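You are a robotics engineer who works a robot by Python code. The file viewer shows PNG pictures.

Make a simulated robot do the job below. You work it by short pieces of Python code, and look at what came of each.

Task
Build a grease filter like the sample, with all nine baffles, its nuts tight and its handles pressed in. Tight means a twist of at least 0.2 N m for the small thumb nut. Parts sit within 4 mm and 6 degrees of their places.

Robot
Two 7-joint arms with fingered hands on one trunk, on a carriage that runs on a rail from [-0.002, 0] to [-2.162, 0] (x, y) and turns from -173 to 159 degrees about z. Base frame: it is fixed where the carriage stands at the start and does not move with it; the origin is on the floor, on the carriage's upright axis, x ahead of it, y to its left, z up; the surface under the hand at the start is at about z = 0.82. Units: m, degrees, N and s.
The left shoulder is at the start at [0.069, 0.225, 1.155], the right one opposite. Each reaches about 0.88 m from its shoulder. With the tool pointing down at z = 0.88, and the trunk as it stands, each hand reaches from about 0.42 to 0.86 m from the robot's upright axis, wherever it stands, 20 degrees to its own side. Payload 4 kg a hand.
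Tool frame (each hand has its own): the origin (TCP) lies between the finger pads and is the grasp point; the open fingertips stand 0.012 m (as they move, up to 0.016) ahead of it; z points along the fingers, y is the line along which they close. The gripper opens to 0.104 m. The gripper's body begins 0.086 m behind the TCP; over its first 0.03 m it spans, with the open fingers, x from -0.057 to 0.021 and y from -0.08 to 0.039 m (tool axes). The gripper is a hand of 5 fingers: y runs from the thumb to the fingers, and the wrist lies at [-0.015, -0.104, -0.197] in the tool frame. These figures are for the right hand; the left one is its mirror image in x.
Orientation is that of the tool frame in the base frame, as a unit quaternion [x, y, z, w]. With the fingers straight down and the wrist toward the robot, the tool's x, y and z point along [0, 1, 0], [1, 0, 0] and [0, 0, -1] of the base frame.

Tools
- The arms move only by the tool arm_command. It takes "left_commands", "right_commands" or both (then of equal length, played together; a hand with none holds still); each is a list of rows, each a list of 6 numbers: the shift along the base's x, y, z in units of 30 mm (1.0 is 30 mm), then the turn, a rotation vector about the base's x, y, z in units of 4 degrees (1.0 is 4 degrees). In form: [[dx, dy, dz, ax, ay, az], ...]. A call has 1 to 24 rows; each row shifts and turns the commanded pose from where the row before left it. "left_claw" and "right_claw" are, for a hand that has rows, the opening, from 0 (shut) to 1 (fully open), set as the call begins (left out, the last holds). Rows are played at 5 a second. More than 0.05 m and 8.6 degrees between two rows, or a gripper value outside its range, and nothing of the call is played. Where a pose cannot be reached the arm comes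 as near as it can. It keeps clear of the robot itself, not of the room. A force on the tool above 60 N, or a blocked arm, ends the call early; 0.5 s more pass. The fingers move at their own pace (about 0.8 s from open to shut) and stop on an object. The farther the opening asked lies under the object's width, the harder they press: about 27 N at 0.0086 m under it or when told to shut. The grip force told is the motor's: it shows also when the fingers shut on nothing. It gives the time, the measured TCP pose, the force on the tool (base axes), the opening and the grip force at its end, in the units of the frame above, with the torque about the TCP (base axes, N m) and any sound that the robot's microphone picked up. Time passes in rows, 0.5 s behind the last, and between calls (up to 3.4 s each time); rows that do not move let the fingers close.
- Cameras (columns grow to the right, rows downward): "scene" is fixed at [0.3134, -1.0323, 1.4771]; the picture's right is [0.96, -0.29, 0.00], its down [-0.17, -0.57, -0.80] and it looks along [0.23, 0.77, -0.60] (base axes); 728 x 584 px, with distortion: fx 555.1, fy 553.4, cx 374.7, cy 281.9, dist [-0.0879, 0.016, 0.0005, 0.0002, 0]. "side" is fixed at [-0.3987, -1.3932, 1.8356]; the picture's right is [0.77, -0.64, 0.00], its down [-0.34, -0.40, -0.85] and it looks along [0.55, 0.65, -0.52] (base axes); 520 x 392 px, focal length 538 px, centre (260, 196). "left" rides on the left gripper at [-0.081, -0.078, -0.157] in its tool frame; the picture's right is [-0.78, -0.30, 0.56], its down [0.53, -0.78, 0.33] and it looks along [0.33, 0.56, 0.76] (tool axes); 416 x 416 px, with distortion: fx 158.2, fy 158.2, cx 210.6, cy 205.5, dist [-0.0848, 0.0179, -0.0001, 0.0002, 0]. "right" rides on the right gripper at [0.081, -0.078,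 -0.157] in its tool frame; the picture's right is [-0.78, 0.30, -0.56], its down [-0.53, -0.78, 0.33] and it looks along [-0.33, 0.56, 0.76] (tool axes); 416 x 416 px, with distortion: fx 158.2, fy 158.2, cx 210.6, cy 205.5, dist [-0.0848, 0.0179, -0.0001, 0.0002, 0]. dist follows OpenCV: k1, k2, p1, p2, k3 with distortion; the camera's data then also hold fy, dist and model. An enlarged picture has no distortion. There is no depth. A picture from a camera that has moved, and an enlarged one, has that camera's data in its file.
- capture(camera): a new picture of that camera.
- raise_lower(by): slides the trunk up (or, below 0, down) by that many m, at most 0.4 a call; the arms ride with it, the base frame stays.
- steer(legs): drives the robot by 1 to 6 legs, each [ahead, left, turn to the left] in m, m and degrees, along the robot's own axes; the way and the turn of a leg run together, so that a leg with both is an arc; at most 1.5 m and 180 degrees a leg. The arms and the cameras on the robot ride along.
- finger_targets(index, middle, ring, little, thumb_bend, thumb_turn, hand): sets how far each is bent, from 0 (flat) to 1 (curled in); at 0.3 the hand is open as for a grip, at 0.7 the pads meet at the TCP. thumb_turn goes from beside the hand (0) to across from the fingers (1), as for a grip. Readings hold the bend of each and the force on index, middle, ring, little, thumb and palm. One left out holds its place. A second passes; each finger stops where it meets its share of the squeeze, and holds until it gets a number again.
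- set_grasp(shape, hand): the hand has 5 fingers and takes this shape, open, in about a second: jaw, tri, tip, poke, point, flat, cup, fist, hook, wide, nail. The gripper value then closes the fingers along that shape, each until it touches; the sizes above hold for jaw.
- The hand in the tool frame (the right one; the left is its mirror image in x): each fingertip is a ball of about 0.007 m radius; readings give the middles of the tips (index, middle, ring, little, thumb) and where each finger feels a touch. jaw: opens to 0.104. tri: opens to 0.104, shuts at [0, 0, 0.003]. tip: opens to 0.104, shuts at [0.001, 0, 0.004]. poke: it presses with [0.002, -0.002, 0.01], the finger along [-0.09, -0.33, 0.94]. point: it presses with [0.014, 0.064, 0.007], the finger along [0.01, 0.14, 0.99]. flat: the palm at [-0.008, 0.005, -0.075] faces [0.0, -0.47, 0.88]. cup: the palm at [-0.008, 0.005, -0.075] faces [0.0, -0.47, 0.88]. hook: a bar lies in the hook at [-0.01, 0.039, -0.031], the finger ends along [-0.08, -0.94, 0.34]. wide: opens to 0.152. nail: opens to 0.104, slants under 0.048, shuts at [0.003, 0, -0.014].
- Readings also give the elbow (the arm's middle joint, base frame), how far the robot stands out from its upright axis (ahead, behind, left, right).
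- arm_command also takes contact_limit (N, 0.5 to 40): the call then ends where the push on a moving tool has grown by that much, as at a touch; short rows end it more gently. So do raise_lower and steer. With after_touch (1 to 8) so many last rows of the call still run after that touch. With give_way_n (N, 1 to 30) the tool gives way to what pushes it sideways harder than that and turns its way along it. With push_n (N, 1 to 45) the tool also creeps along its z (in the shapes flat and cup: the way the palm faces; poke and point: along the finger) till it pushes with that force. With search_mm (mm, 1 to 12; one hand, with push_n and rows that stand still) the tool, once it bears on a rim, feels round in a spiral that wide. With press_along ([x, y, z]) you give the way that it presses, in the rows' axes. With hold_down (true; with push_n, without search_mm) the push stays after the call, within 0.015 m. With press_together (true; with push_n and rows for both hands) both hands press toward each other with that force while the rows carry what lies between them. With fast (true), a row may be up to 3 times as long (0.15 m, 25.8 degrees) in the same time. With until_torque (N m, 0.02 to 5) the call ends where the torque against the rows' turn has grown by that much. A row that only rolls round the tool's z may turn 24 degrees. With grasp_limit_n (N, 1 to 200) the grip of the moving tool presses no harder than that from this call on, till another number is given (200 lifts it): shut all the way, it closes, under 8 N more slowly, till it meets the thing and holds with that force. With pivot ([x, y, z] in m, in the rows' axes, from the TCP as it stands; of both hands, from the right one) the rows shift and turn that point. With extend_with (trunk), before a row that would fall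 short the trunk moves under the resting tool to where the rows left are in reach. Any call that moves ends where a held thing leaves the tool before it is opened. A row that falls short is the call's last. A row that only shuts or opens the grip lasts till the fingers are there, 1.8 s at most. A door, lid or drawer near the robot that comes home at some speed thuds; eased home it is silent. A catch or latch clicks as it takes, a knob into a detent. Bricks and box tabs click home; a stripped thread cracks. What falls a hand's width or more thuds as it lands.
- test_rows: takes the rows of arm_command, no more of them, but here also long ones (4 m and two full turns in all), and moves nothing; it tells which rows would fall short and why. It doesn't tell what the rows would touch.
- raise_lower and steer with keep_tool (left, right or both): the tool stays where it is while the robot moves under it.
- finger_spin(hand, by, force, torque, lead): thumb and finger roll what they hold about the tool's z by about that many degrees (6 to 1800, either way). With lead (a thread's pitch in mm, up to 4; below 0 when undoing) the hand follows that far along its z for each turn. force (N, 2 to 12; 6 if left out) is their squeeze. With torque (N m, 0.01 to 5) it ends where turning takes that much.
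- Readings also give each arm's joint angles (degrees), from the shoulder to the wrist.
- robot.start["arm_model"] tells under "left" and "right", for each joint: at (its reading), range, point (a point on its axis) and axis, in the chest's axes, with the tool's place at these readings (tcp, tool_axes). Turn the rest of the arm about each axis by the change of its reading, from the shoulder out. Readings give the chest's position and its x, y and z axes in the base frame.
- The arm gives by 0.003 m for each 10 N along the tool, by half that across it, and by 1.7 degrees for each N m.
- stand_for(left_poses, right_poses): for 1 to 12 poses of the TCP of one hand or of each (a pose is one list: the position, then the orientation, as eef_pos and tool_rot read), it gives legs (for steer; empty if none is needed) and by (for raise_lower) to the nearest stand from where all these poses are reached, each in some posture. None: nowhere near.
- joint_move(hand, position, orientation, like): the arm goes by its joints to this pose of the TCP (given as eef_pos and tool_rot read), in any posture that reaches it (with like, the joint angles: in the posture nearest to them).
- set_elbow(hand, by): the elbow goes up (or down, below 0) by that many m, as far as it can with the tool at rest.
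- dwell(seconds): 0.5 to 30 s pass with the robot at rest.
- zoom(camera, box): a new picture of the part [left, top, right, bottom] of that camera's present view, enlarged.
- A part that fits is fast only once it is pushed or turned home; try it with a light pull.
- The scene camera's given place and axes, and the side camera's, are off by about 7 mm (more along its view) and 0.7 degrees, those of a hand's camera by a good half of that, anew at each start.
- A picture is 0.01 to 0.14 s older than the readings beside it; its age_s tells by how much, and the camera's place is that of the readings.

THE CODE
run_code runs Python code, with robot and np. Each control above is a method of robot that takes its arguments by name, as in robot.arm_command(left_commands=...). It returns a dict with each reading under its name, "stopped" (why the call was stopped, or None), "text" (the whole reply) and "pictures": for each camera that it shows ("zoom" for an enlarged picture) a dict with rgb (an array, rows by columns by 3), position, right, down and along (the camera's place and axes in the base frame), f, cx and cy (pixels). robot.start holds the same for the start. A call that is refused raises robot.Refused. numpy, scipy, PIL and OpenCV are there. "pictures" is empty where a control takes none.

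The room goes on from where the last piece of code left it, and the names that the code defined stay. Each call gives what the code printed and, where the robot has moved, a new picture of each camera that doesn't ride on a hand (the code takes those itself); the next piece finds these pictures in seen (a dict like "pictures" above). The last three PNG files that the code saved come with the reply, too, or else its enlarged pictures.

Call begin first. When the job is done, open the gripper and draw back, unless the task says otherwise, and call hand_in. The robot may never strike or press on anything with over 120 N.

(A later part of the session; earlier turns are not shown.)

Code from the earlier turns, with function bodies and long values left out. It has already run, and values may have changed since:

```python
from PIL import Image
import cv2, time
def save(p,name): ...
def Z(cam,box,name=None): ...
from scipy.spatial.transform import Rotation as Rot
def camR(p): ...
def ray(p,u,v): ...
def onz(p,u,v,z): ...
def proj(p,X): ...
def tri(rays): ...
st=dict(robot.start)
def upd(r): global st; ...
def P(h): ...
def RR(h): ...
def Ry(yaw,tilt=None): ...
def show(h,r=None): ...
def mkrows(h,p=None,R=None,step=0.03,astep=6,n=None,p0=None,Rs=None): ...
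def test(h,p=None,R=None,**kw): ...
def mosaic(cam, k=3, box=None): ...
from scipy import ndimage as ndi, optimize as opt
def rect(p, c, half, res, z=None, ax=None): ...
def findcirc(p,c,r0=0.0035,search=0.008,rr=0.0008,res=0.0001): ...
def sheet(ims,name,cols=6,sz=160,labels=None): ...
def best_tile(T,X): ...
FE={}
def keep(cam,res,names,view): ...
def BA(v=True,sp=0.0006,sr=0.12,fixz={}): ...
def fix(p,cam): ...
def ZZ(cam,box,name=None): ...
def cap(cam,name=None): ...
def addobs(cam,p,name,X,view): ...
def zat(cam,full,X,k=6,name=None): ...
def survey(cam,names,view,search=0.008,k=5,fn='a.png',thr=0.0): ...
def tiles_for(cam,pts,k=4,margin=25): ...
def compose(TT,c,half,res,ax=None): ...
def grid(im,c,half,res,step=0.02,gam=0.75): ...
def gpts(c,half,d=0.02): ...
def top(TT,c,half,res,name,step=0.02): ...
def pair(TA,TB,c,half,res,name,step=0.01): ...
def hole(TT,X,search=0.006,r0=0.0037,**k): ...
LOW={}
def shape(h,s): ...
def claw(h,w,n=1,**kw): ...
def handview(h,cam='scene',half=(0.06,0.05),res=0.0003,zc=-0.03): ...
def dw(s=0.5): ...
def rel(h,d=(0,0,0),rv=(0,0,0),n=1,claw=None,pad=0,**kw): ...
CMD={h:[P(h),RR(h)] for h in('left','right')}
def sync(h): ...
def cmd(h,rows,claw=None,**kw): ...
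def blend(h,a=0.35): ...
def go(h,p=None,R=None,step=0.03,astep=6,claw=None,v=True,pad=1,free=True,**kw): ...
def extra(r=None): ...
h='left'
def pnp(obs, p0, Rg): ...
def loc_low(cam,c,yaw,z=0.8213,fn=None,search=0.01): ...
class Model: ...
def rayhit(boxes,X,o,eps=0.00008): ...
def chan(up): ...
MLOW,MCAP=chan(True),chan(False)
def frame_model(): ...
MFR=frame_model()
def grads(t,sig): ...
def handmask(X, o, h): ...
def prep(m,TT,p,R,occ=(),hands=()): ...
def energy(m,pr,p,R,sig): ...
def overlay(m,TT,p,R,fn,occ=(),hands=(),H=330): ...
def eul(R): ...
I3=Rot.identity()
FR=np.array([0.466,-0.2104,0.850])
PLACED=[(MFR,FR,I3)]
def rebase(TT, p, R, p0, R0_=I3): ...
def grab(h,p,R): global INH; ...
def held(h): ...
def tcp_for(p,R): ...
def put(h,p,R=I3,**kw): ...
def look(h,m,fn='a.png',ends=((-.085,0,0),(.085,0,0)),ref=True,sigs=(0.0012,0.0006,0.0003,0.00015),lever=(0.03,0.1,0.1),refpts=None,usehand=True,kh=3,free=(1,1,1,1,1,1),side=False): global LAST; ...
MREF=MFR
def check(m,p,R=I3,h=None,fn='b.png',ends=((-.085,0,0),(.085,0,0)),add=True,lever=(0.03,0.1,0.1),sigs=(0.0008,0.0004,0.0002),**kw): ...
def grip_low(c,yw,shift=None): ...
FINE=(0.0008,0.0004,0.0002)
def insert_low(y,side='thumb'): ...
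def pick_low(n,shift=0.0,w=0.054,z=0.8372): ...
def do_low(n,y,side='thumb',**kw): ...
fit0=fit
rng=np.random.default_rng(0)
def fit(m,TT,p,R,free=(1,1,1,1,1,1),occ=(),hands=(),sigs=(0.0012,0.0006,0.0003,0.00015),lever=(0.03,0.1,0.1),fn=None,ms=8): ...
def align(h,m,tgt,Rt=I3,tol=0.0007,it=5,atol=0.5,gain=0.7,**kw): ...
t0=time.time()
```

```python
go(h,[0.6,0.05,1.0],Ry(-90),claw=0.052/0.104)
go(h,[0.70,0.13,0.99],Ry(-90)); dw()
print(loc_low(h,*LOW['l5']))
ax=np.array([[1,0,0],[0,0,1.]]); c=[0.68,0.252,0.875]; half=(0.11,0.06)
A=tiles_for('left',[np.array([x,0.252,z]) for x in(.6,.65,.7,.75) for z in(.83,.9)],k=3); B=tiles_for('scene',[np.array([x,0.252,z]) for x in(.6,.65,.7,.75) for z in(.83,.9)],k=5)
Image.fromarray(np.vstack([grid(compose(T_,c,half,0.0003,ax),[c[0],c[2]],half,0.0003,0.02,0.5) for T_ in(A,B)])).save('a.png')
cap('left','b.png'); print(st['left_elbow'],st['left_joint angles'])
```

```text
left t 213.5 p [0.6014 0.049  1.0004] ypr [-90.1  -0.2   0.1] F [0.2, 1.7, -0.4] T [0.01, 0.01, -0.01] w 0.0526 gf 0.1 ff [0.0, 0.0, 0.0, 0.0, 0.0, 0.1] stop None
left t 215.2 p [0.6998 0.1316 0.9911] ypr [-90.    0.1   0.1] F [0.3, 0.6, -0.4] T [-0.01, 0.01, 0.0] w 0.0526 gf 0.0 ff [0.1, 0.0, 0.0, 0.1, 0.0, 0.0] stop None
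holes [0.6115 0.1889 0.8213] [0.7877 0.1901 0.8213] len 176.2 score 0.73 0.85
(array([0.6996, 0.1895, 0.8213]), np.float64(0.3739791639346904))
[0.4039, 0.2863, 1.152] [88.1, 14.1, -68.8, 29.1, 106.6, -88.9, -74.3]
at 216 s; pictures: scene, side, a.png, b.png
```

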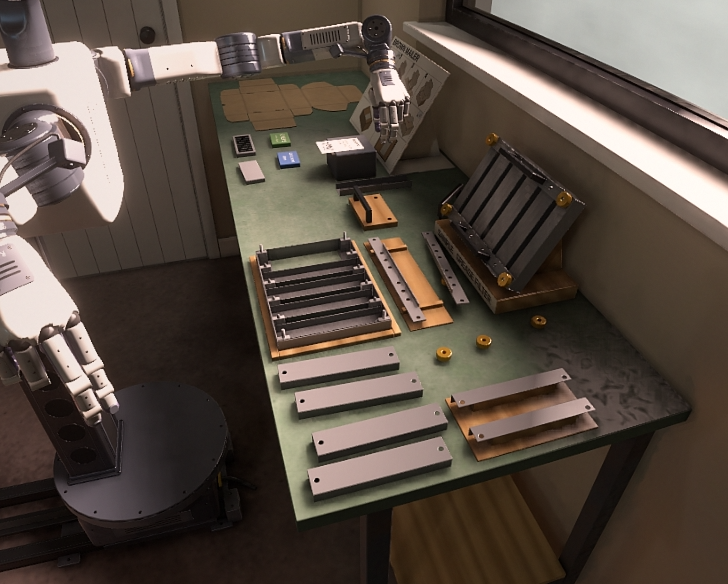

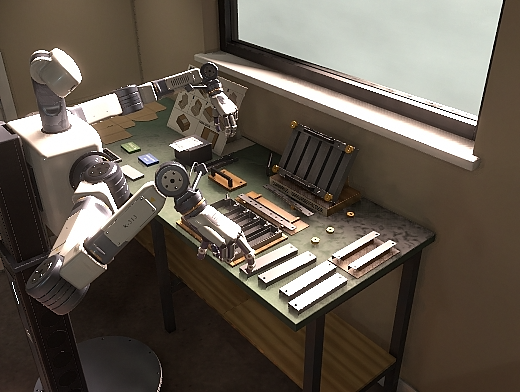

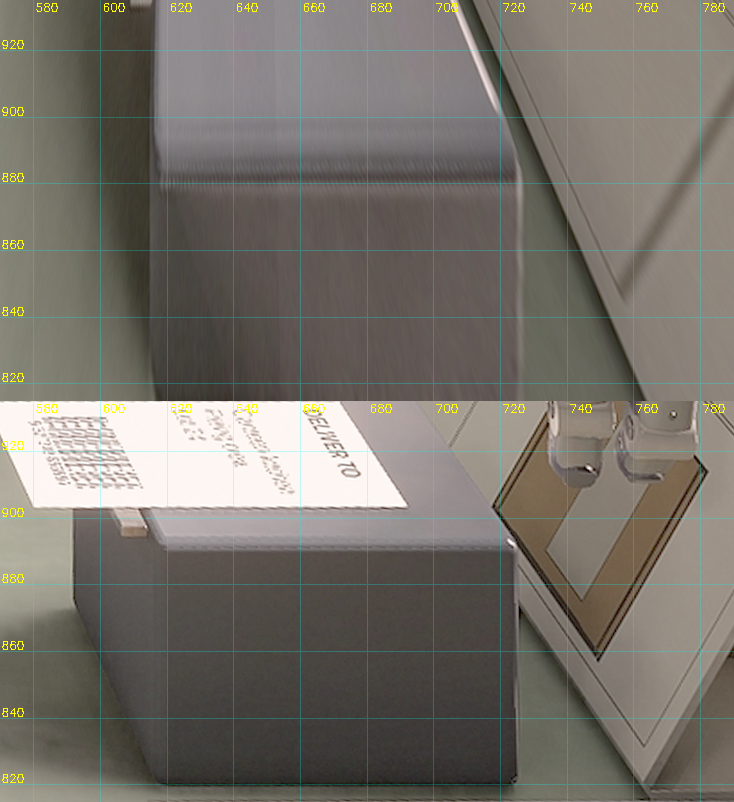

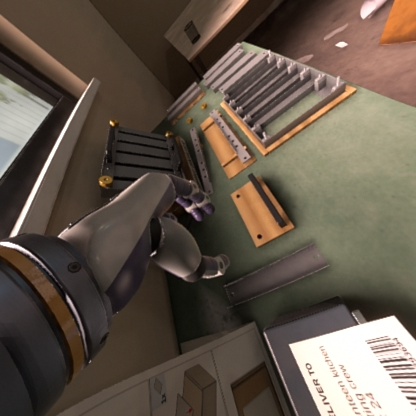

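```python
c,yw=np.array([0.6997,0.1894,0.8213]),0.4
go(h,[c[0],c[1]-0.002,0.93],Ry(-90+yw),step=0.02)
r=go(h,[c[0],c[1]-0.002,0.856],step=0.005,contact_limit=3)
if not r['stopped']:
    r=go(h,[c[0],c[1]-0.002,0.838],step=0.003,contact_limit=3)
    if P(h)[2]<0.839:
        grip_low(c,yw)
        go(h,CMD[h][0]+[0,0,0.03])
        put(h,[0.5,0.05,0.945],v=False)
        put(h,[0.466,-0.1026,0.915],step=0.03,v=False)
        put(h,[0.466,-0.1026,0.875],step=0.01); dw()
        look(h,MLOW,sigs=(0.002,0.0012,0.0006,0.0003))
```

```text
left t 217.3 p [0.7004 0.1867 0.9295] ypr [-89.5   0.2  -0. ] F [-0.8, 0.3, -0.4] T [0.02, -0.02, -0.02] w 0.0526 gf 0.1 ff [0.0, 0.1, 0.1, 0.0, 0.1, 0.0] stop None
left t 220.7 p [0.7003 0.1868 0.856 ] ypr [-89.5   0.3  -0. ] F [-0.7, -0.4, 0.8] T [0.02, -0.01, 0.03] w 0.0526 gf 0.0 ff [0.1, 0.0, 0.1, 0.0, 0.1, 0.0] stop None
left t 222.4 p [0.6999 0.1868 0.8396] ypr [-89.5   0.3  -0. ] F [0.1, 0.2, 0.0] T [0.04, -0.04, -0.02] w 0.0526 gf 0.2 ff [0.1, 0.1, 0.0, 0.0, 0.0, 0.1] stop None
at 222 s; pictures: scene, side
```

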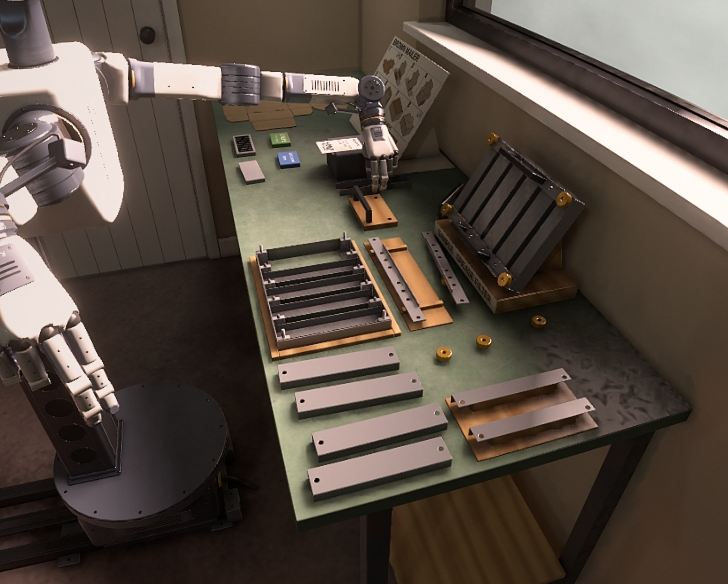

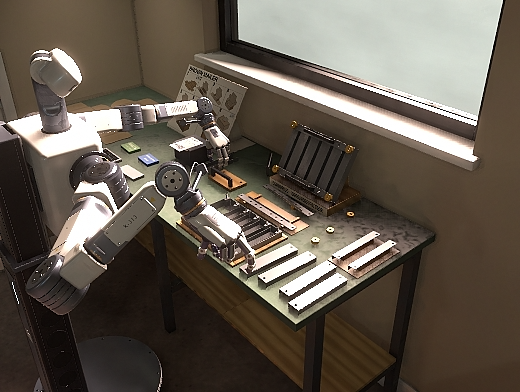

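```python
go(h,[c[0],c[1]-0.002,0.8375],step=0.003,contact_limit=3)
grip_low(c,yw)
go(h,CMD[h][0]+[0,0,0.03])
put(h,[0.5,0.05,0.945],v=False)
put(h,[0.466,-0.1026,0.915],step=0.03,v=False)
put(h,[0.466,-0.1026,0.875],step=0.01); dw()
look(h,MLOW,sigs=(0.002,0.0012,0.0006,0.0003))
```

```text
left t 222.9 p [0.6989 0.1873 0.8383] ypr [-89.5   0.3  -0. ] F [0.0, -0.1, 0.3] T [0.01, -0.01, 0.0] w 0.0526 gf 0.1 ff [0.0, 0.1, 0.0, 0.0, 0.0, 0.0] stop None
left t 224.9 p [0.699  0.1873 0.8379] ypr [-89.5   0.3  -0. ] F [0.1, 0.4, -0.4] T [0.0, -0.02, -0.01] w 0.0366 gf 10.5 ff [4.6, 4.4, 0.0, 0.1, 9.2, 0.0] stop None
[[-0.0085, 0.0237, 0.0041], [0.0077, 0.0242, 0.0028], [0.0241, -0.0071, -0.0631], [0.0368, -0.0079, -0.0683], [-0.0006, -0.0269, 0.0025]]
left t 227.6 p [0.6978 0.1871 0.9339] ypr [-89.5   0.3  -0. ] F [-0.7, 0.7, -1.2] T [-0.01, -0.01, 0.02] w 0.0349 gf 10.2 ff [4.4, 4.4, 0.1, 0.0, 8.8, 0.0] stop None
left t 228.3 p [0.6996 0.1881 0.9643] ypr [-89.5   0.2   0.1] F [-0.2, 0.6, -1.4] T [-0.01, -0.02, -0.01] w 0.0348 gf 9.7 ff [4.6, 4.4, 0.1, 0.0, 8.7, 0.1] stop None
left t 233.6 p [ 0.4648 -0.1034  0.8923] ypr [-89.9   0.2  -0. ] F [-0.7, -0.4, -1.3] T [-0.01, 0.0, 0.01] w 0.034 gf 10.4 ff [4.6, 4.6, 0.1, 0.0, 9.2, 0.0] stop None
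hand cam sees frame off by [0.   0.93 0.  ] [0.   0.   0.03] 1.04
part [ 0.4667 -0.102   0.8746] [-0.51  0.36 -0.22] q 1.05 vs guess [ 1.   0.7 -0.3]
at 234 s; pictures: scene, side, a.png
```

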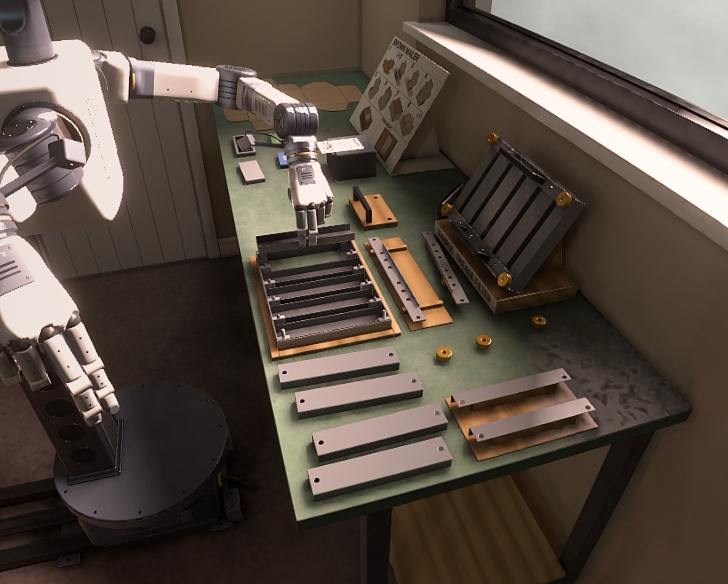

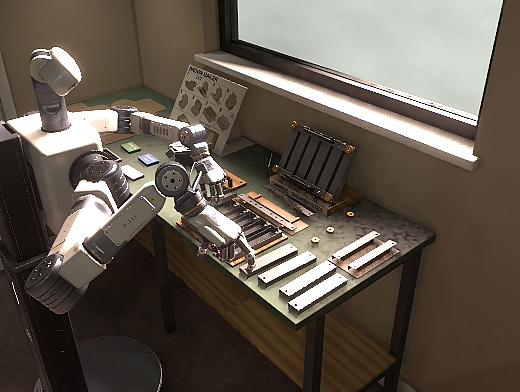

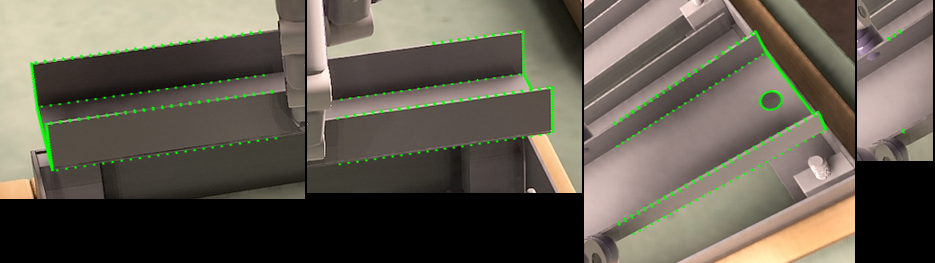

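```python
insert_low(-0.1027,side='fingers')
```

```text
hand cam sees frame off by [-0.98  0.88  0.  ] [ 0.    0.   -0.12] 1.02
part [ 0.4664 -0.1032  0.8547] [-0.04  0.27 -0.25] q 1.0 vs guess [ 0.4 -0.5  0.7]
aligned True
left t 238.8 p [ 0.466  -0.1051  0.8501] ypr [-89.9  -0.1   0.6] F [0.2, -0.5, -0.5] T [0.07, -0.01, 0.0] w 0.0338 gf 9.8 ff [4.8, 4.6, 0.1, 0.0, 15.8, 0.0] stop stopped in row 13 (left hand): the force on the tool changed by as much as was asked; the commanded pose now lies on the row's line, as far along as the tool got
hand cam sees frame off by [-0.25  0.16  0.  ] [0.   0.   0.03] 1.05
part [ 0.4663 -0.1033  0.8326] [ 1.18 -0.59  0.16] q 1.03 vs guess [-1.5  1.  -0.3]
left t 239.7 p [ 0.4645 -0.1041  0.8521] ypr [-89.9  -0.1   0.5] F [0.2, 0.0, 0.9] T [0.08, 0.0, -0.01] w 0.0423 gf 5.1 ff [0.2, 0.1, 0.0, 0.0, 9.2, 0.0] stop None
[]
left t 242.0 p [ 0.4639 -0.1012  0.9377] ypr [-89.9  -0.1   0.5] F [0.3, 0.4, -1.0] T [0.0, 0.0, -0.01] w 0.0534 gf 0.0 ff [0.0, 0.1, 0.0, 0.0, 0.0, 0.1] stop None
seated [ 0.4655 -0.105   0.819 ] [ 9.56 -0.01 -0.03] 0.98
at 242 s; pictures: scene, side, a.png, b.png
```

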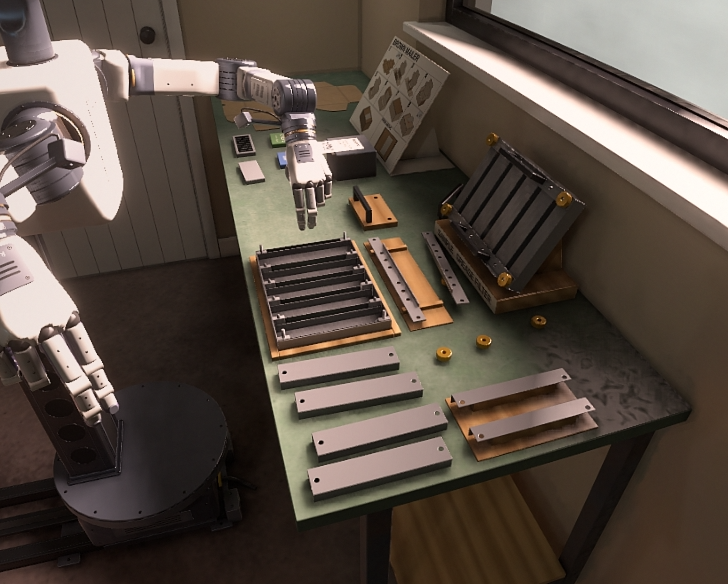

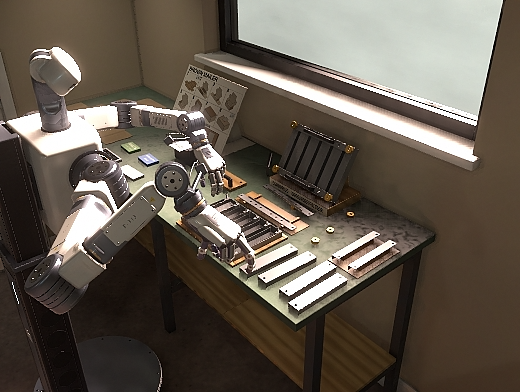

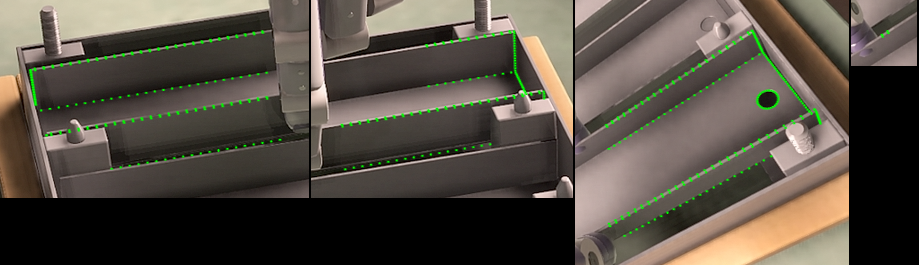

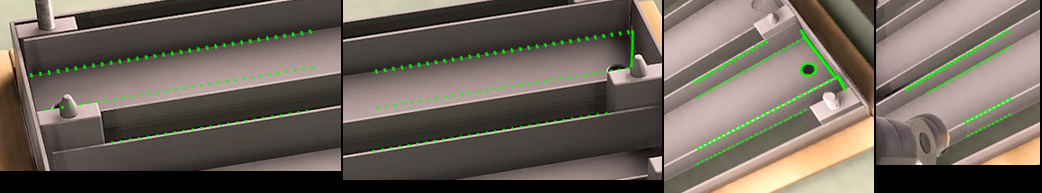

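```python
PLACED.pop()
for z,ro in[(0.830,0),(0.830,10),(0.832,15),(0.827,15)]:
    check(MLOW,np.array([0.466,-0.1024,z]),Rot.from_euler('x',ro,degrees=True),h=h,add=False,sigs=(0.002,0.001,0.0005,0.0002),fn='b.png')
f=cap('scene'); zat('scene',f,np.array([0.466,-0.11,0.84]),6,'a.png')
fl=cap('left'); zat('left',fl,np.array([0.39,-0.105,0.84]),4,'c.png');
```

```text
seated [ 0.4622 -0.1011  0.8312] [11.5   0.01  0.05] 1.09
seated [ 0.4622 -0.1011  0.8312] [11.48  0.01  0.03] 1.09
seated [ 0.465  -0.1011  0.8312] [11.47 -0.07 -0.03] 1.15
seated [ 0.4623 -0.1011  0.8312] [11.5  -0.04  0.02] 1.09
at 242 s; pictures: b.png, a.png, c.png
```

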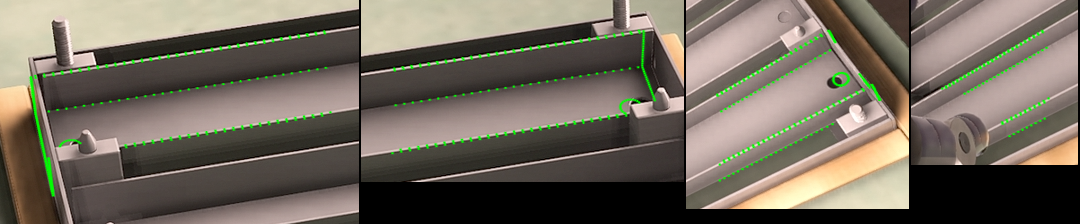

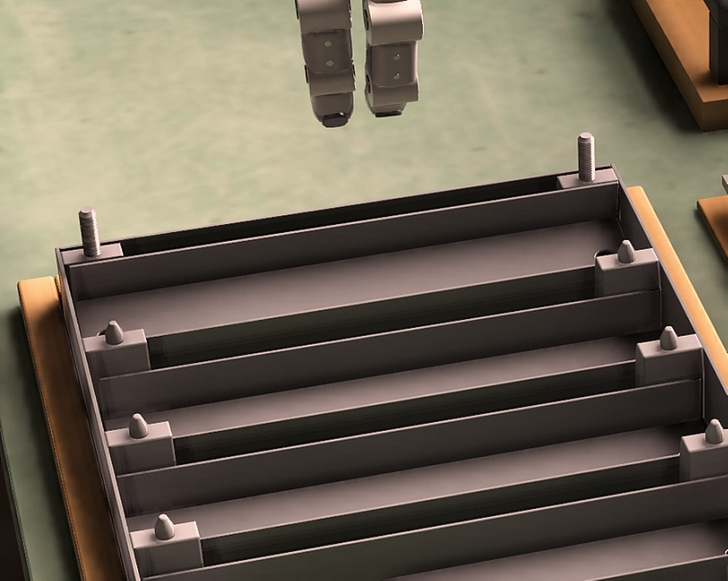

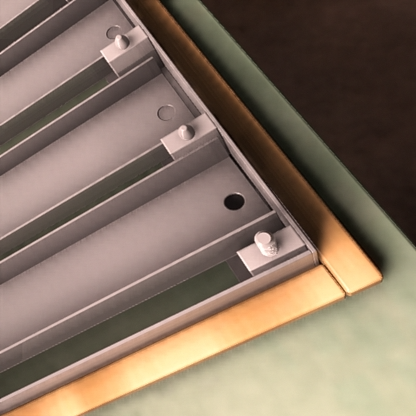

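```python
ft=np.array(st['left_fingertips']); print(ft)
y=-0.0856+ft[:2,1].mean()
go(h,[0.466,y,0.89],Ry(-90),step=0.015)
go(h,[0.466,y,0.872],step=0.006)
r=go(h,[0.466,y,0.854],step=0.0015,contact_limit=6); extra()
go(h,[0.466,-0.10,0.94],step=0.015)
check(MLOW,np.array([0.466,-0.1024,0.822]),h=h,add=False)
f=cap('scene'); zat('scene',f,np.array([0.466,-0.2,0.84]),4,'a.png');
```

```text
[[-0.0086  0.0335  0.0044]
 [ 0.0095  0.034   0.004 ]
 [ 0.0257 -0.0072 -0.056 ]
 [ 0.0357 -0.0075 -0.0617]
 [ 0.0004 -0.0354  0.0025]]
left t 243.6 p [ 0.4655 -0.0515  0.8904] ypr [-90.   -0.1  -0.1] F [0.6, 0.4, 0.2] T [-0.01, 0.03, -0.01] w 0.0538 gf 0.1 ff [0.0, 0.1, 0.0, 0.0, 0.0, 0.1] stop None
left t 244.7 p [ 0.4646 -0.0507  0.8726] ypr [-90.   -0.1  -0. ] F [0.3, -0.5, -0.7] T [0.03, -0.02, 0.01] w 0.0538 gf 0.1 ff [0.1, 0.0, 0.0, 0.0, 0.1, 0.1] stop None
left t 247.6 p [ 0.4643 -0.051   0.8536] ypr [-90.   -0.1  -0. ] F [-0.2, 1.1, 0.2] T [0.0, 0.01, 0.05] w 0.0538 gf 0.0 ff [0.0, 0.0, 0.0, 0.0, 0.0, 0.1] stop None
[]
left t 249.5 p [ 0.4657 -0.0993  0.9396] ypr [-90.   -0.1  -0. ] F [-1.5, -0.1, 0.2] T [-0.04, 0.0, 0.02] w 0.0538 gf 0.0 ff [0.1, 0.0, 0.0, 0.1, 0.1, 0.0] stop None
seated [ 0.4667 -0.1016  0.8216] [0.48 0.07 0.11] 1.16
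at 250 s; pictures: scene, side, b.png, a.png
```

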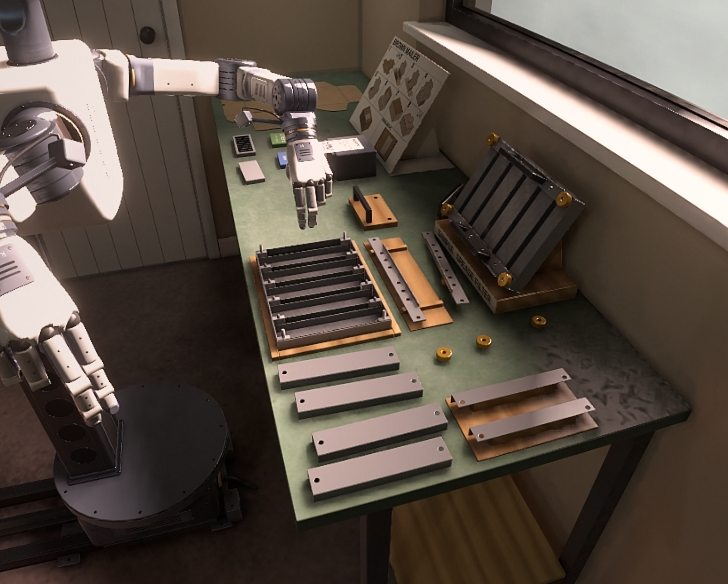

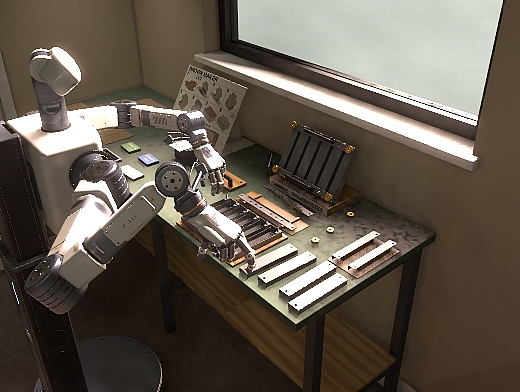

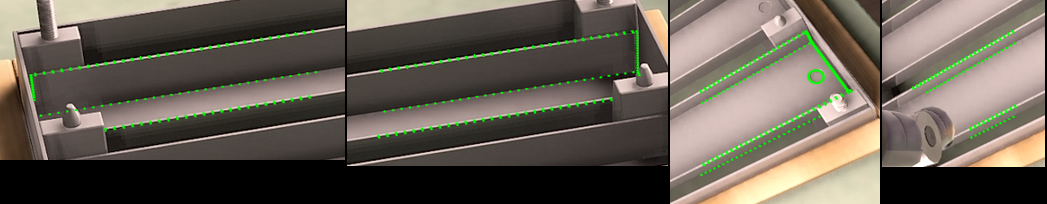

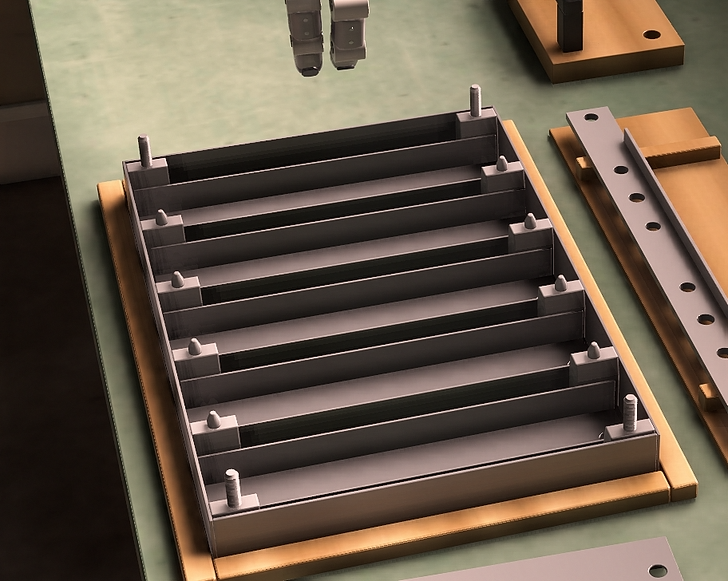

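```python
PLACED.append((MLOW,np.array([0.4665,-0.1018,0.822]),I3))
go('left',[0.45,0.25,1.05],Ry(-60))
h='right'; sync(h)
CAPS={}
for k in '1234':
    a,b=FE['c%sa'%k],FE['c%sb'%k]; d=b-a; CAPS[k]=((a+b)/2,np.degrees(np.arctan2(d[1],d[0]))); print(k,CAPS[k])
go(h,[0.42,-0.5,1.05],Ry(0),claw=0.054/0.104)
test(h,[0.469,-0.484,0.95],Ry(87))
go(h,[0.469,-0.484,0.95],Ry(87)); dw()
print(st['right_joint angles'],st['right_elbow'],st['right_fingertips'])
cap('right','a.png');
```

```text
left t 252.7 p [0.4502 0.2507 1.0519] ypr [-60.1  -0.2  -0.2] F [-0.7, 0.0, -0.6] T [0.01, 0.02, -0.02] w 0.0538 gf 0.0 ff [0.0, 0.1, 0.0, 0.1, 0.0, 0.1] stop None
1 (array([ 0.4539, -0.4177,  0.8383]), np.float64(-2.8743011520061565))
2 (array([ 0.4694, -0.4838,  0.8383]), np.float64(-2.905789030469903))
3 (array([ 0.4798, -0.5602,  0.8383]), np.float64(0.7875945088845018))
4 (array([ 0.4609, -0.6193,  0.8384]), np.float64(-0.02619967951860977))
right t 255.6 p [ 0.4186 -0.5002  1.0502] ypr [-0.1  0.1  0.2] F [-0.1, 0.2, -0.6] T [0.01, 0.0, -0.02] w 0.0534 gf 0.1 ff [0.0, 0.0, 0.0, 0.0, 0.1, 0.1] stop None
every row is in reach
right fingertips at the last pose, as now bent (base frame): [[0.464, -0.449, 0.946], [0.481, -0.45, 0.946], [0.495, -0.492, 1.005], [0.506, -0.493, 1.012], [0.468, -0.518, 0.947]]
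right t 261.5 p [ 0.4697 -0.4817  0.9513] ypr [87.  -0.   0.3] F [-0.1, -0.5, 0.9] T [-0.02, 0.0, -0.01] w 0.0534 gf 0.0 ff [0.0, 0.0, 0.1, 0.1, 0.0, 0.1] stop None
[97.3, 77.5, -101.0, 74.9, 129.9, -87.4, -91.9] [0.1607, -0.552, 1.1623] [[0.0078, 0.0342, 0.0041], [-0.0093, 0.034, 0.0038], [-0.0253, -0.0068, -0.056], [-0.0354, -0.0074, -0.0616], [0.0, -0.0348, 0.0026]]
at 262 s; pictures: scene, side, a.png
```

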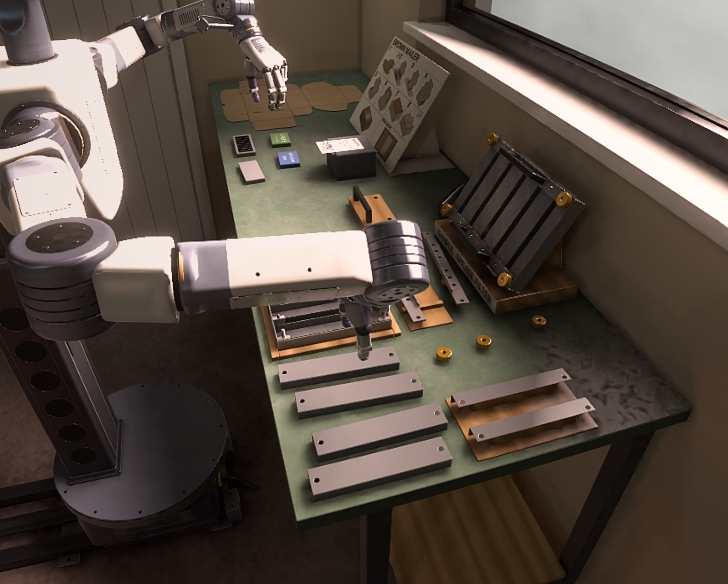

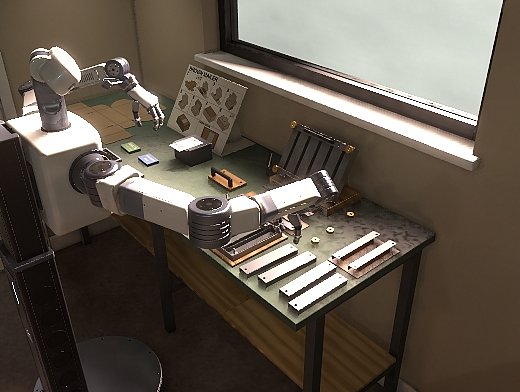

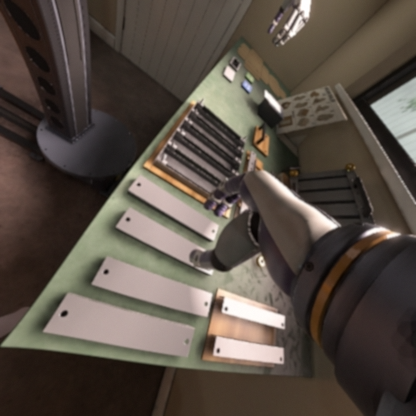

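```python
def grip(h,c,Rg,z0,force=10,lift=0.10):
    claw(h,0.0,4,grasp_limit_n=force); show(h); print(st[h+'_fingertips'])
    ft=np.array(st[h+'_fingertips']); mid=((ft[0,1]+ft[1,1])/2+ft[4,1])/2
    t=CMD[h][0].copy(); e=Rg.apply([1,0,0]); cc=t+CMD[h][1].apply([0,mid+0.001,0])+e*((c-t)@e); grab(h,np.array([cc[0],cc[1],z0]),Rg)
    go(h,t+[0,0,0.03],step=0.008,v=False); go(h,t+[0,0,lift])
def pick_cap(k,shift=0.0,w=0.054,z=0.8375):
    c,yw=CAPS[k]; Rg=Rot.from_euler('z',yw,degrees=True); t=c+Rg.apply([0,shift,0])
    go(h,[t[0],t[1],0.94],Ry(90+yw),claw=w/0.104,v=False)
    go(h,[t[0],t[1],0.858],step=0.015); dw(); blend(h)
    fl=cap(h); X=c+Rg.apply([-.0878,0,0]); A=findcirc(zat(h,fl,X,4),X,r0=.0036,search=.005,rr=.0003); print('near hole off by',np.round((A[0]-X)*1e3,1),round(A[2],2))
    t[:2]+=np.clip(0.6*(A[0]-X)[:2],-.002,.002)
    r=go(h,[t[0],t[1],z],step=0.003,contact_limit=3)
    if r['stopped'] and P(h)[2]>z+0.0015: return False
    grip(h,np.r_[t[:2],0],Rg,0.838); return True
if pick_cap('2',shift=-0.001):
    put(h,[0.466,-0.2914,0.93],step=0.03,v=False)
    put(h,[0.466,-0.2914,0.885],step=0.01); dw()
    look(h,MCAP,sigs=(0.002,0.0012,0.0006,0.0003))
```

```text
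right t 264.6 p [ 0.4706 -0.4842  0.8585] ypr [87.1  0.  -0. ] F [0.2, 0.0, -0.5] T [0.01, 0.03, 0.02] w 0.0534 gf 0.1 ff [0.0, 0.1, 0.1, 0.0, 0.0, 0.1] stop None
near hole off by [-1.  0.  0.] 1.26
right t 267.3 p [ 0.4694 -0.4847  0.839 ] ypr [87.1 -0.   0.1] F [-0.9, -0.7, -0.8] T [0.0, -0.02, -0.02] w 0.0532 gf 0.0 ff [0.0, 0.8, 0.0, 0.0, 0.0, 0.1] stop stopped in row 7 (right hand): the force on the tool changed by as much as was asked; the commanded pose now lies on the row's line, as far along as the tool got
right t 269.4 p [ 0.4696 -0.4846  0.8387] ypr [87.1  0.  -0. ] F [0.0, 0.5, -0.4] T [0.0, 0.0, -0.01] w 0.035 gf 9.8 ff [4.1, 4.9, 0.1, 0.0, 9.1, 0.0] stop None
[[0.008, 0.0233, 0.0039], [-0.0091, 0.0232, 0.0039], [-0.0251, -0.0068, -0.0634], [-0.0356, -0.0072, -0.0695], [0.0004, -0.0269, 0.0029]]
right t 271.5 p [ 0.4678 -0.4849  0.9386] ypr [87.1  0.  -0.1] F [-0.4, -0.4, -1.3] T [-0.01, 0.01, -0.01] w 0.035 gf 10.0 ff [4.1, 4.9, 0.0, 0.0, 9.0, 0.0] stop None
right t 275.1 p [ 0.467  -0.2922  0.8841] ypr [90.1  0.1  0.1] F [-0.2, 0.6, -1.6] T [0.01, 0.0, -0.03] w 0.035 gf 10.2 ff [4.1, 4.9, 0.0, 0.0, 9.0, 0.0] stop None
hand cam sees frame off by [-0.57  0.68  0.  ] [0.   0.   0.14] 1.1
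part [ 0.4677 -0.2922  0.8839] [-0.56  0.46  0.33] q 1.13 vs guess [ 1.6 -0.2 -0.4]
at 276 s; pictures: scene, side, a.png
```

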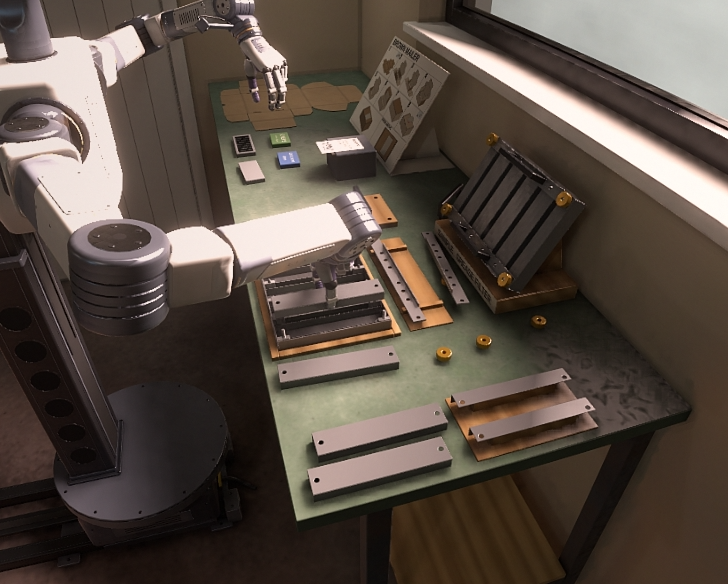

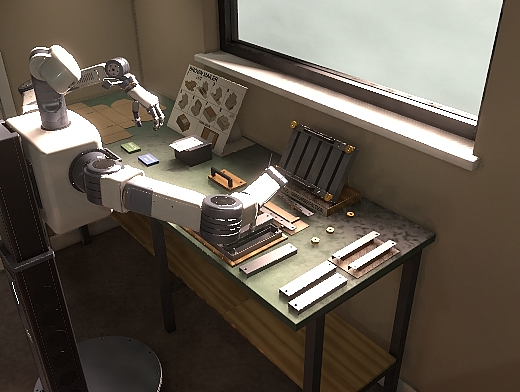

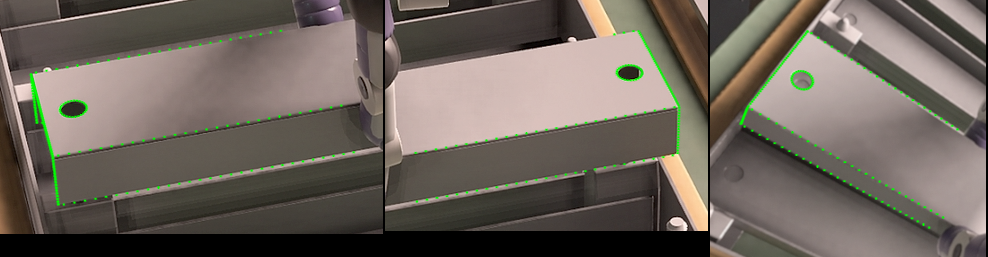

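```python
def merge_ref():
    global MREF
    m=Model(); pts=[MFR.pts];tan=[MFR.tan]; m.boxes=list(MFR.boxes)
    for mm,p,R in PLACED[6:]:
        pts.append(R.apply(mm.pts)+p-FR); tan.append(R.apply(mm.tan))
    m.pts=np.vstack(pts);m.tan=np.vstack(tan); MREF=m
def insert_cap(y,side='fingers',zmax=0.8615):
    ok=align(h,MCAP,np.array([0.466,y,0.872])); print('aligned',ok)
    if not ok: return
    p,R=held(h)
    go(h,CMD[h][0]+[0,0,0.850-p[2]],step=0.0015,free=False,contact_limit=2.5)
    p,R=look(h,MCAP,sigs=FINE)
    if p[2]>zmax or abs(eul(R)[1])>1.8: print('NOT IN'); return
    return release_cap(y,side)
def release_cap(y,side='fingers'):
    b=st[h+'_bend']
    if side=='thumb': r=upd(robot.finger_targets(hand=h,thumb_bend=b[4]-0.04))
    else: r=upd(robot.finger_targets(hand=h,index=b[0]-0.05,middle=b[1]-0.05))
    show(h); extra()
    s=CMD[h][1].apply([0,1,0])*(1 if side=='thumb' else -1)
    go(h,CMD[h][0]+s*0.002+[0,0,0.002],free=False,v=False,pad=0)
    go(h,CMD[h][0]+[0,0,0.025],step=0.005,free=False,v=False)
    go(h,CMD[h][0]+[0,-0.05,0.06],claw=0.054/0.104)
    check(MCAP,np.array([0.466,y,0.851]),h=h); merge_ref()
    return True
insert_cap(-0.2914)
```

```text
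hand cam sees frame off by [-0.68  0.86  0.  ] [0.   0.   0.08] 1.1
part [ 0.4656 -0.2923  0.8721] [-0.28 -0.22 -0.31] q 1.17 vs guess [-0.4 -0.9  0.1]
hand cam sees frame off by [-1.38  1.04  0.  ] [0.   0.   0.18] 1.05
part [ 0.4662 -0.2915  0.8724] [ 0.92 -0.32 -0.3 ] q 1.15 vs guess [0.3 0.2 0.4]
aligned True
right t 282.1 p [ 0.4635 -0.2897  0.8517] ypr [89.8 -0.8  1. ] F [-0.5, -0.6, 0.6] T [-0.02, 0.02, 0.0] w 0.0352 gf 10.3 ff [4.1, 4.9, 0.0, 0.0, 9.3, 0.0] stop stopped in row 15 (right hand): the force on the tool changed by as much as was asked; the commanded pose now lies on the row's line, as far along as the tool got
hand cam sees frame off by [-0.61 -0.94  0.  ] [0.   0.   0.14] 0.95
part [ 0.4662 -0.2923  0.852 ] [-0.06 -0.32 -0.59] q 1.1 vs guess [ 1.9 -0.9  1.2]
right t 283.1 p [ 0.4635 -0.2898  0.8517] ypr [89.7 -0.8  1. ] F [-0.1, -0.2, -0.1] T [0.02, 0.0, 0.01] w 0.0433 gf 0.5 ff [0.0, 0.0, 0.0, 0.0, 0.5, 0.0] stop None
[]
right t 286.4 p [ 0.4641 -0.342   0.9385] ypr [89.7 -0.7  1. ] F [0.6, -0.6, -0.9] T [-0.02, 0.01, 0.04] w 0.0532 gf 0.0 ff [0.0, 0.0, 0.0, 0.0, 0.0, 0.0] stop None
seated [ 0.4662 -0.2912  0.852 ] [-0.61 -0.3  -0.36] 1.2
at 286 s; pictures: scene, side, a.png, b.png
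```

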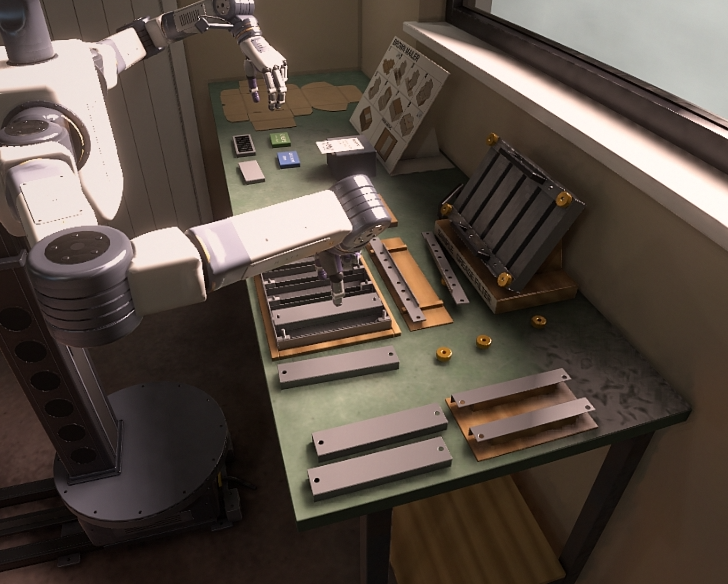

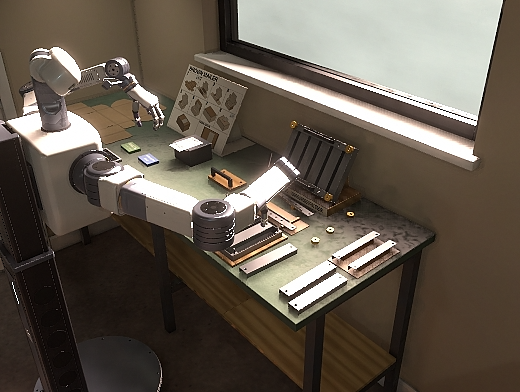

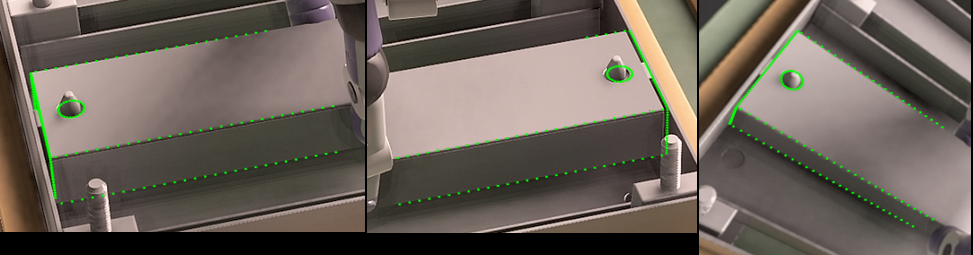

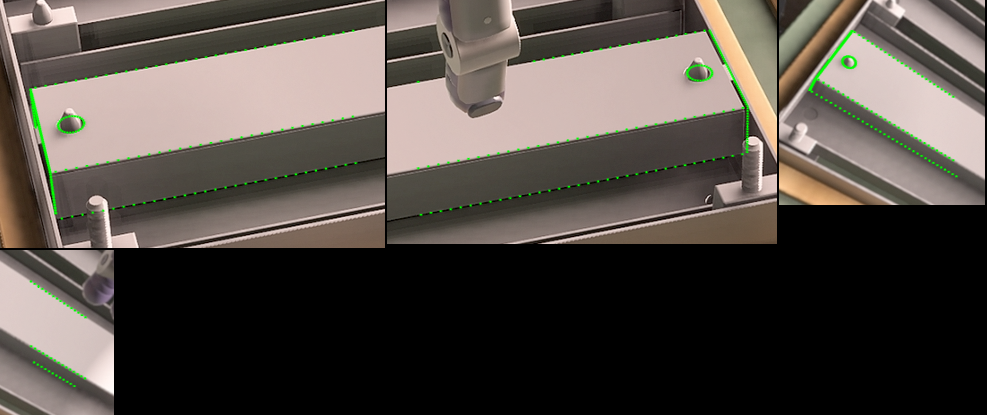

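```python
def fetch_cap(k,y,**kw):
    if pick_cap(k,**kw):
        put(h,[0.466,y,0.93],step=0.03,v=False)
        put(h,[0.466,y,0.88],step=0.01); dw()
        p,R=look(h,MCAP,sigs=(0.002,0.0012,0.0006,0.0003)); return True
fetch_cap('1',-0.2374)
```

```text
right t 289.0 p [ 0.4548 -0.4174  0.8564] ypr [87.3  0.6 -0.1] F [-1.2, 0.6, 0.1] T [0.02, -0.02, -0.02] w 0.0528 gf 0.0 ff [0.0, 0.0, 0.1, 0.0, 0.1, 0.0] stop None
near hole off by [-1.5  0.1  0. ] 1.27
right t 291.3 p [ 0.454  -0.4169  0.8376] ypr [87.4  0.7  0. ] F [0.5, -0.2, -0.2] T [-0.01, -0.02, 0.0] w 0.0528 gf 0.0 ff [0.1, 0.0, 0.0, 0.0, 0.1, 0.0] stop None
right t 293.4 p [ 0.4539 -0.4194  0.838 ] ypr [87.4  0.6  0. ] F [-0.7, 1.2, -1.1] T [0.0, -0.03, 0.0] w 0.0363 gf 10.0 ff [4.3, 4.9, 0.0, 0.1, 9.0, 0.1] stop None
[[0.0087, 0.0241, 0.0038], [-0.0086, 0.024, 0.004], [-0.0249, -0.0065, -0.0636], [-0.0364, -0.0072, -0.069], [-0.0007, -0.0259, 0.0029]]
right t 295.6 p [ 0.4539 -0.4185  0.9374] ypr [87.4  0.6 -0.1] F [-0.2, -0.4, -1.3] T [0.02, 0.03, 0.02] w 0.0362 gf 10.3 ff [4.1, 4.8, 0.1, 0.0, 9.0, 0.0] stop None
right t 299.0 p [ 0.466  -0.2361  0.8789] ypr [90.1  0.5 -0.1] F [0.2, 0.2, -1.7] T [-0.01, 0.01, 0.0] w 0.0362 gf 9.5 ff [4.3, 4.8, 0.0, 0.1, 9.1, 0.0] stop None
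hand cam sees frame off by [-1.88  0.46  0.  ] [ 0.   0.  -0.1] 0.93
part [ 0.4658 -0.2375  0.8797] [-0.6   0.17  0.41] q 1.15 vs guess [-0.1 -0.5 -0.1]
at 300 s; pictures: scene, side, a.png
```

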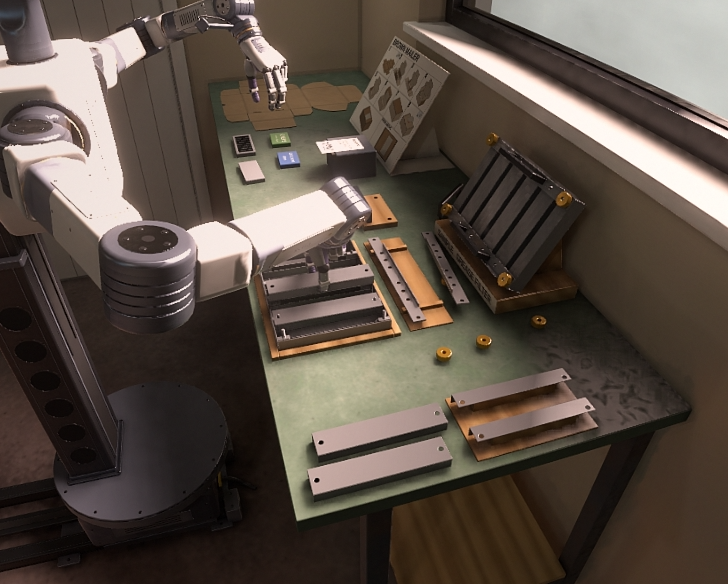

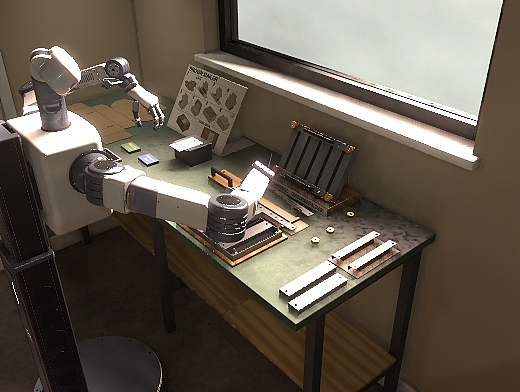

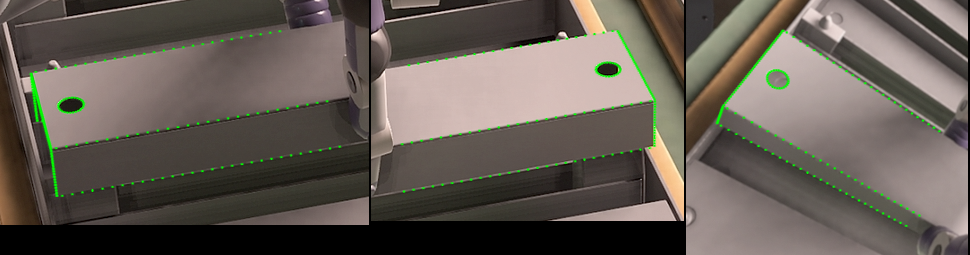

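```python
insert_cap(-0.2374)
```

```text
hand cam sees frame off by [-0.75  0.9   0.  ] [0.   0.   0.11] 0.99
part [ 0.466  -0.2382  0.8721] [-0.28 -0.14 -0.01] q 1.15 vs guess [-0.  -0.8  0.1]
hand cam sees frame off by [-0.53  0.3   0.  ] [0.   0.   0.02] 0.85
part [ 0.4665 -0.2381  0.8727] [-0.28  0.07  0.31] q 1.08 vs guess [ 0.5 -0.5  0.7]
hand cam sees frame off by [-0.99 -0.06  0.  ] [0.   0.   0.16] 0.94
part [ 0.4665 -0.2369  0.8718] [ 0.48 -0.16  0.13] q 1.11 vs guess [ 0.4  0.7 -0.4]
aligned True
right t 307.1 p [ 0.4657 -0.2354  0.8522] ypr [89.3  0.1  0.9] F [-0.2, -0.2, 1.2] T [0.01, 0.04, 0.07] w 0.0342 gf 10.1 ff [4.3, 4.5, 0.0, 0.0, 10.3, 0.1] stop stopped in row 15 (right hand): the force on the tool changed by as much as was asked; the commanded pose now lies on the row's line, as far along as the tool got
hand cam sees frame off by [0.14 1.07 0.  ] [0.   0.   0.05] 0.98
part [ 0.4663 -0.238   0.8518] [ 0.8  -0.13 -0.62] q 1.17 vs guess [ 0.2 -1.5 -1.2]
right t 308.0 p [ 0.4659 -0.2357  0.8522] ypr [89.3  0.1  0.9] F [0.1, -1.0, 0.7] T [-0.04, 0.01, 0.01] w 0.0424 gf 1.4 ff [0.1, 0.1, 0.1, 0.1, 2.3, 0.0] stop None
[]
right t 311.6 p [ 0.4667 -0.289   0.9385] ypr [89.5 -0.   1.1] F [0.7, 0.4, -0.2] T [0.02, 0.02, 0.03] w 0.0538 gf 0.0 ff [0.1, 0.0, 0.1, 0.1, 0.0, 0.0] stop None
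seated [ 0.4665 -0.2345  0.8494] [-0.23 -0.09 -0.19] 1.29
at 312 s; pictures: scene, side, a.png, b.png
```

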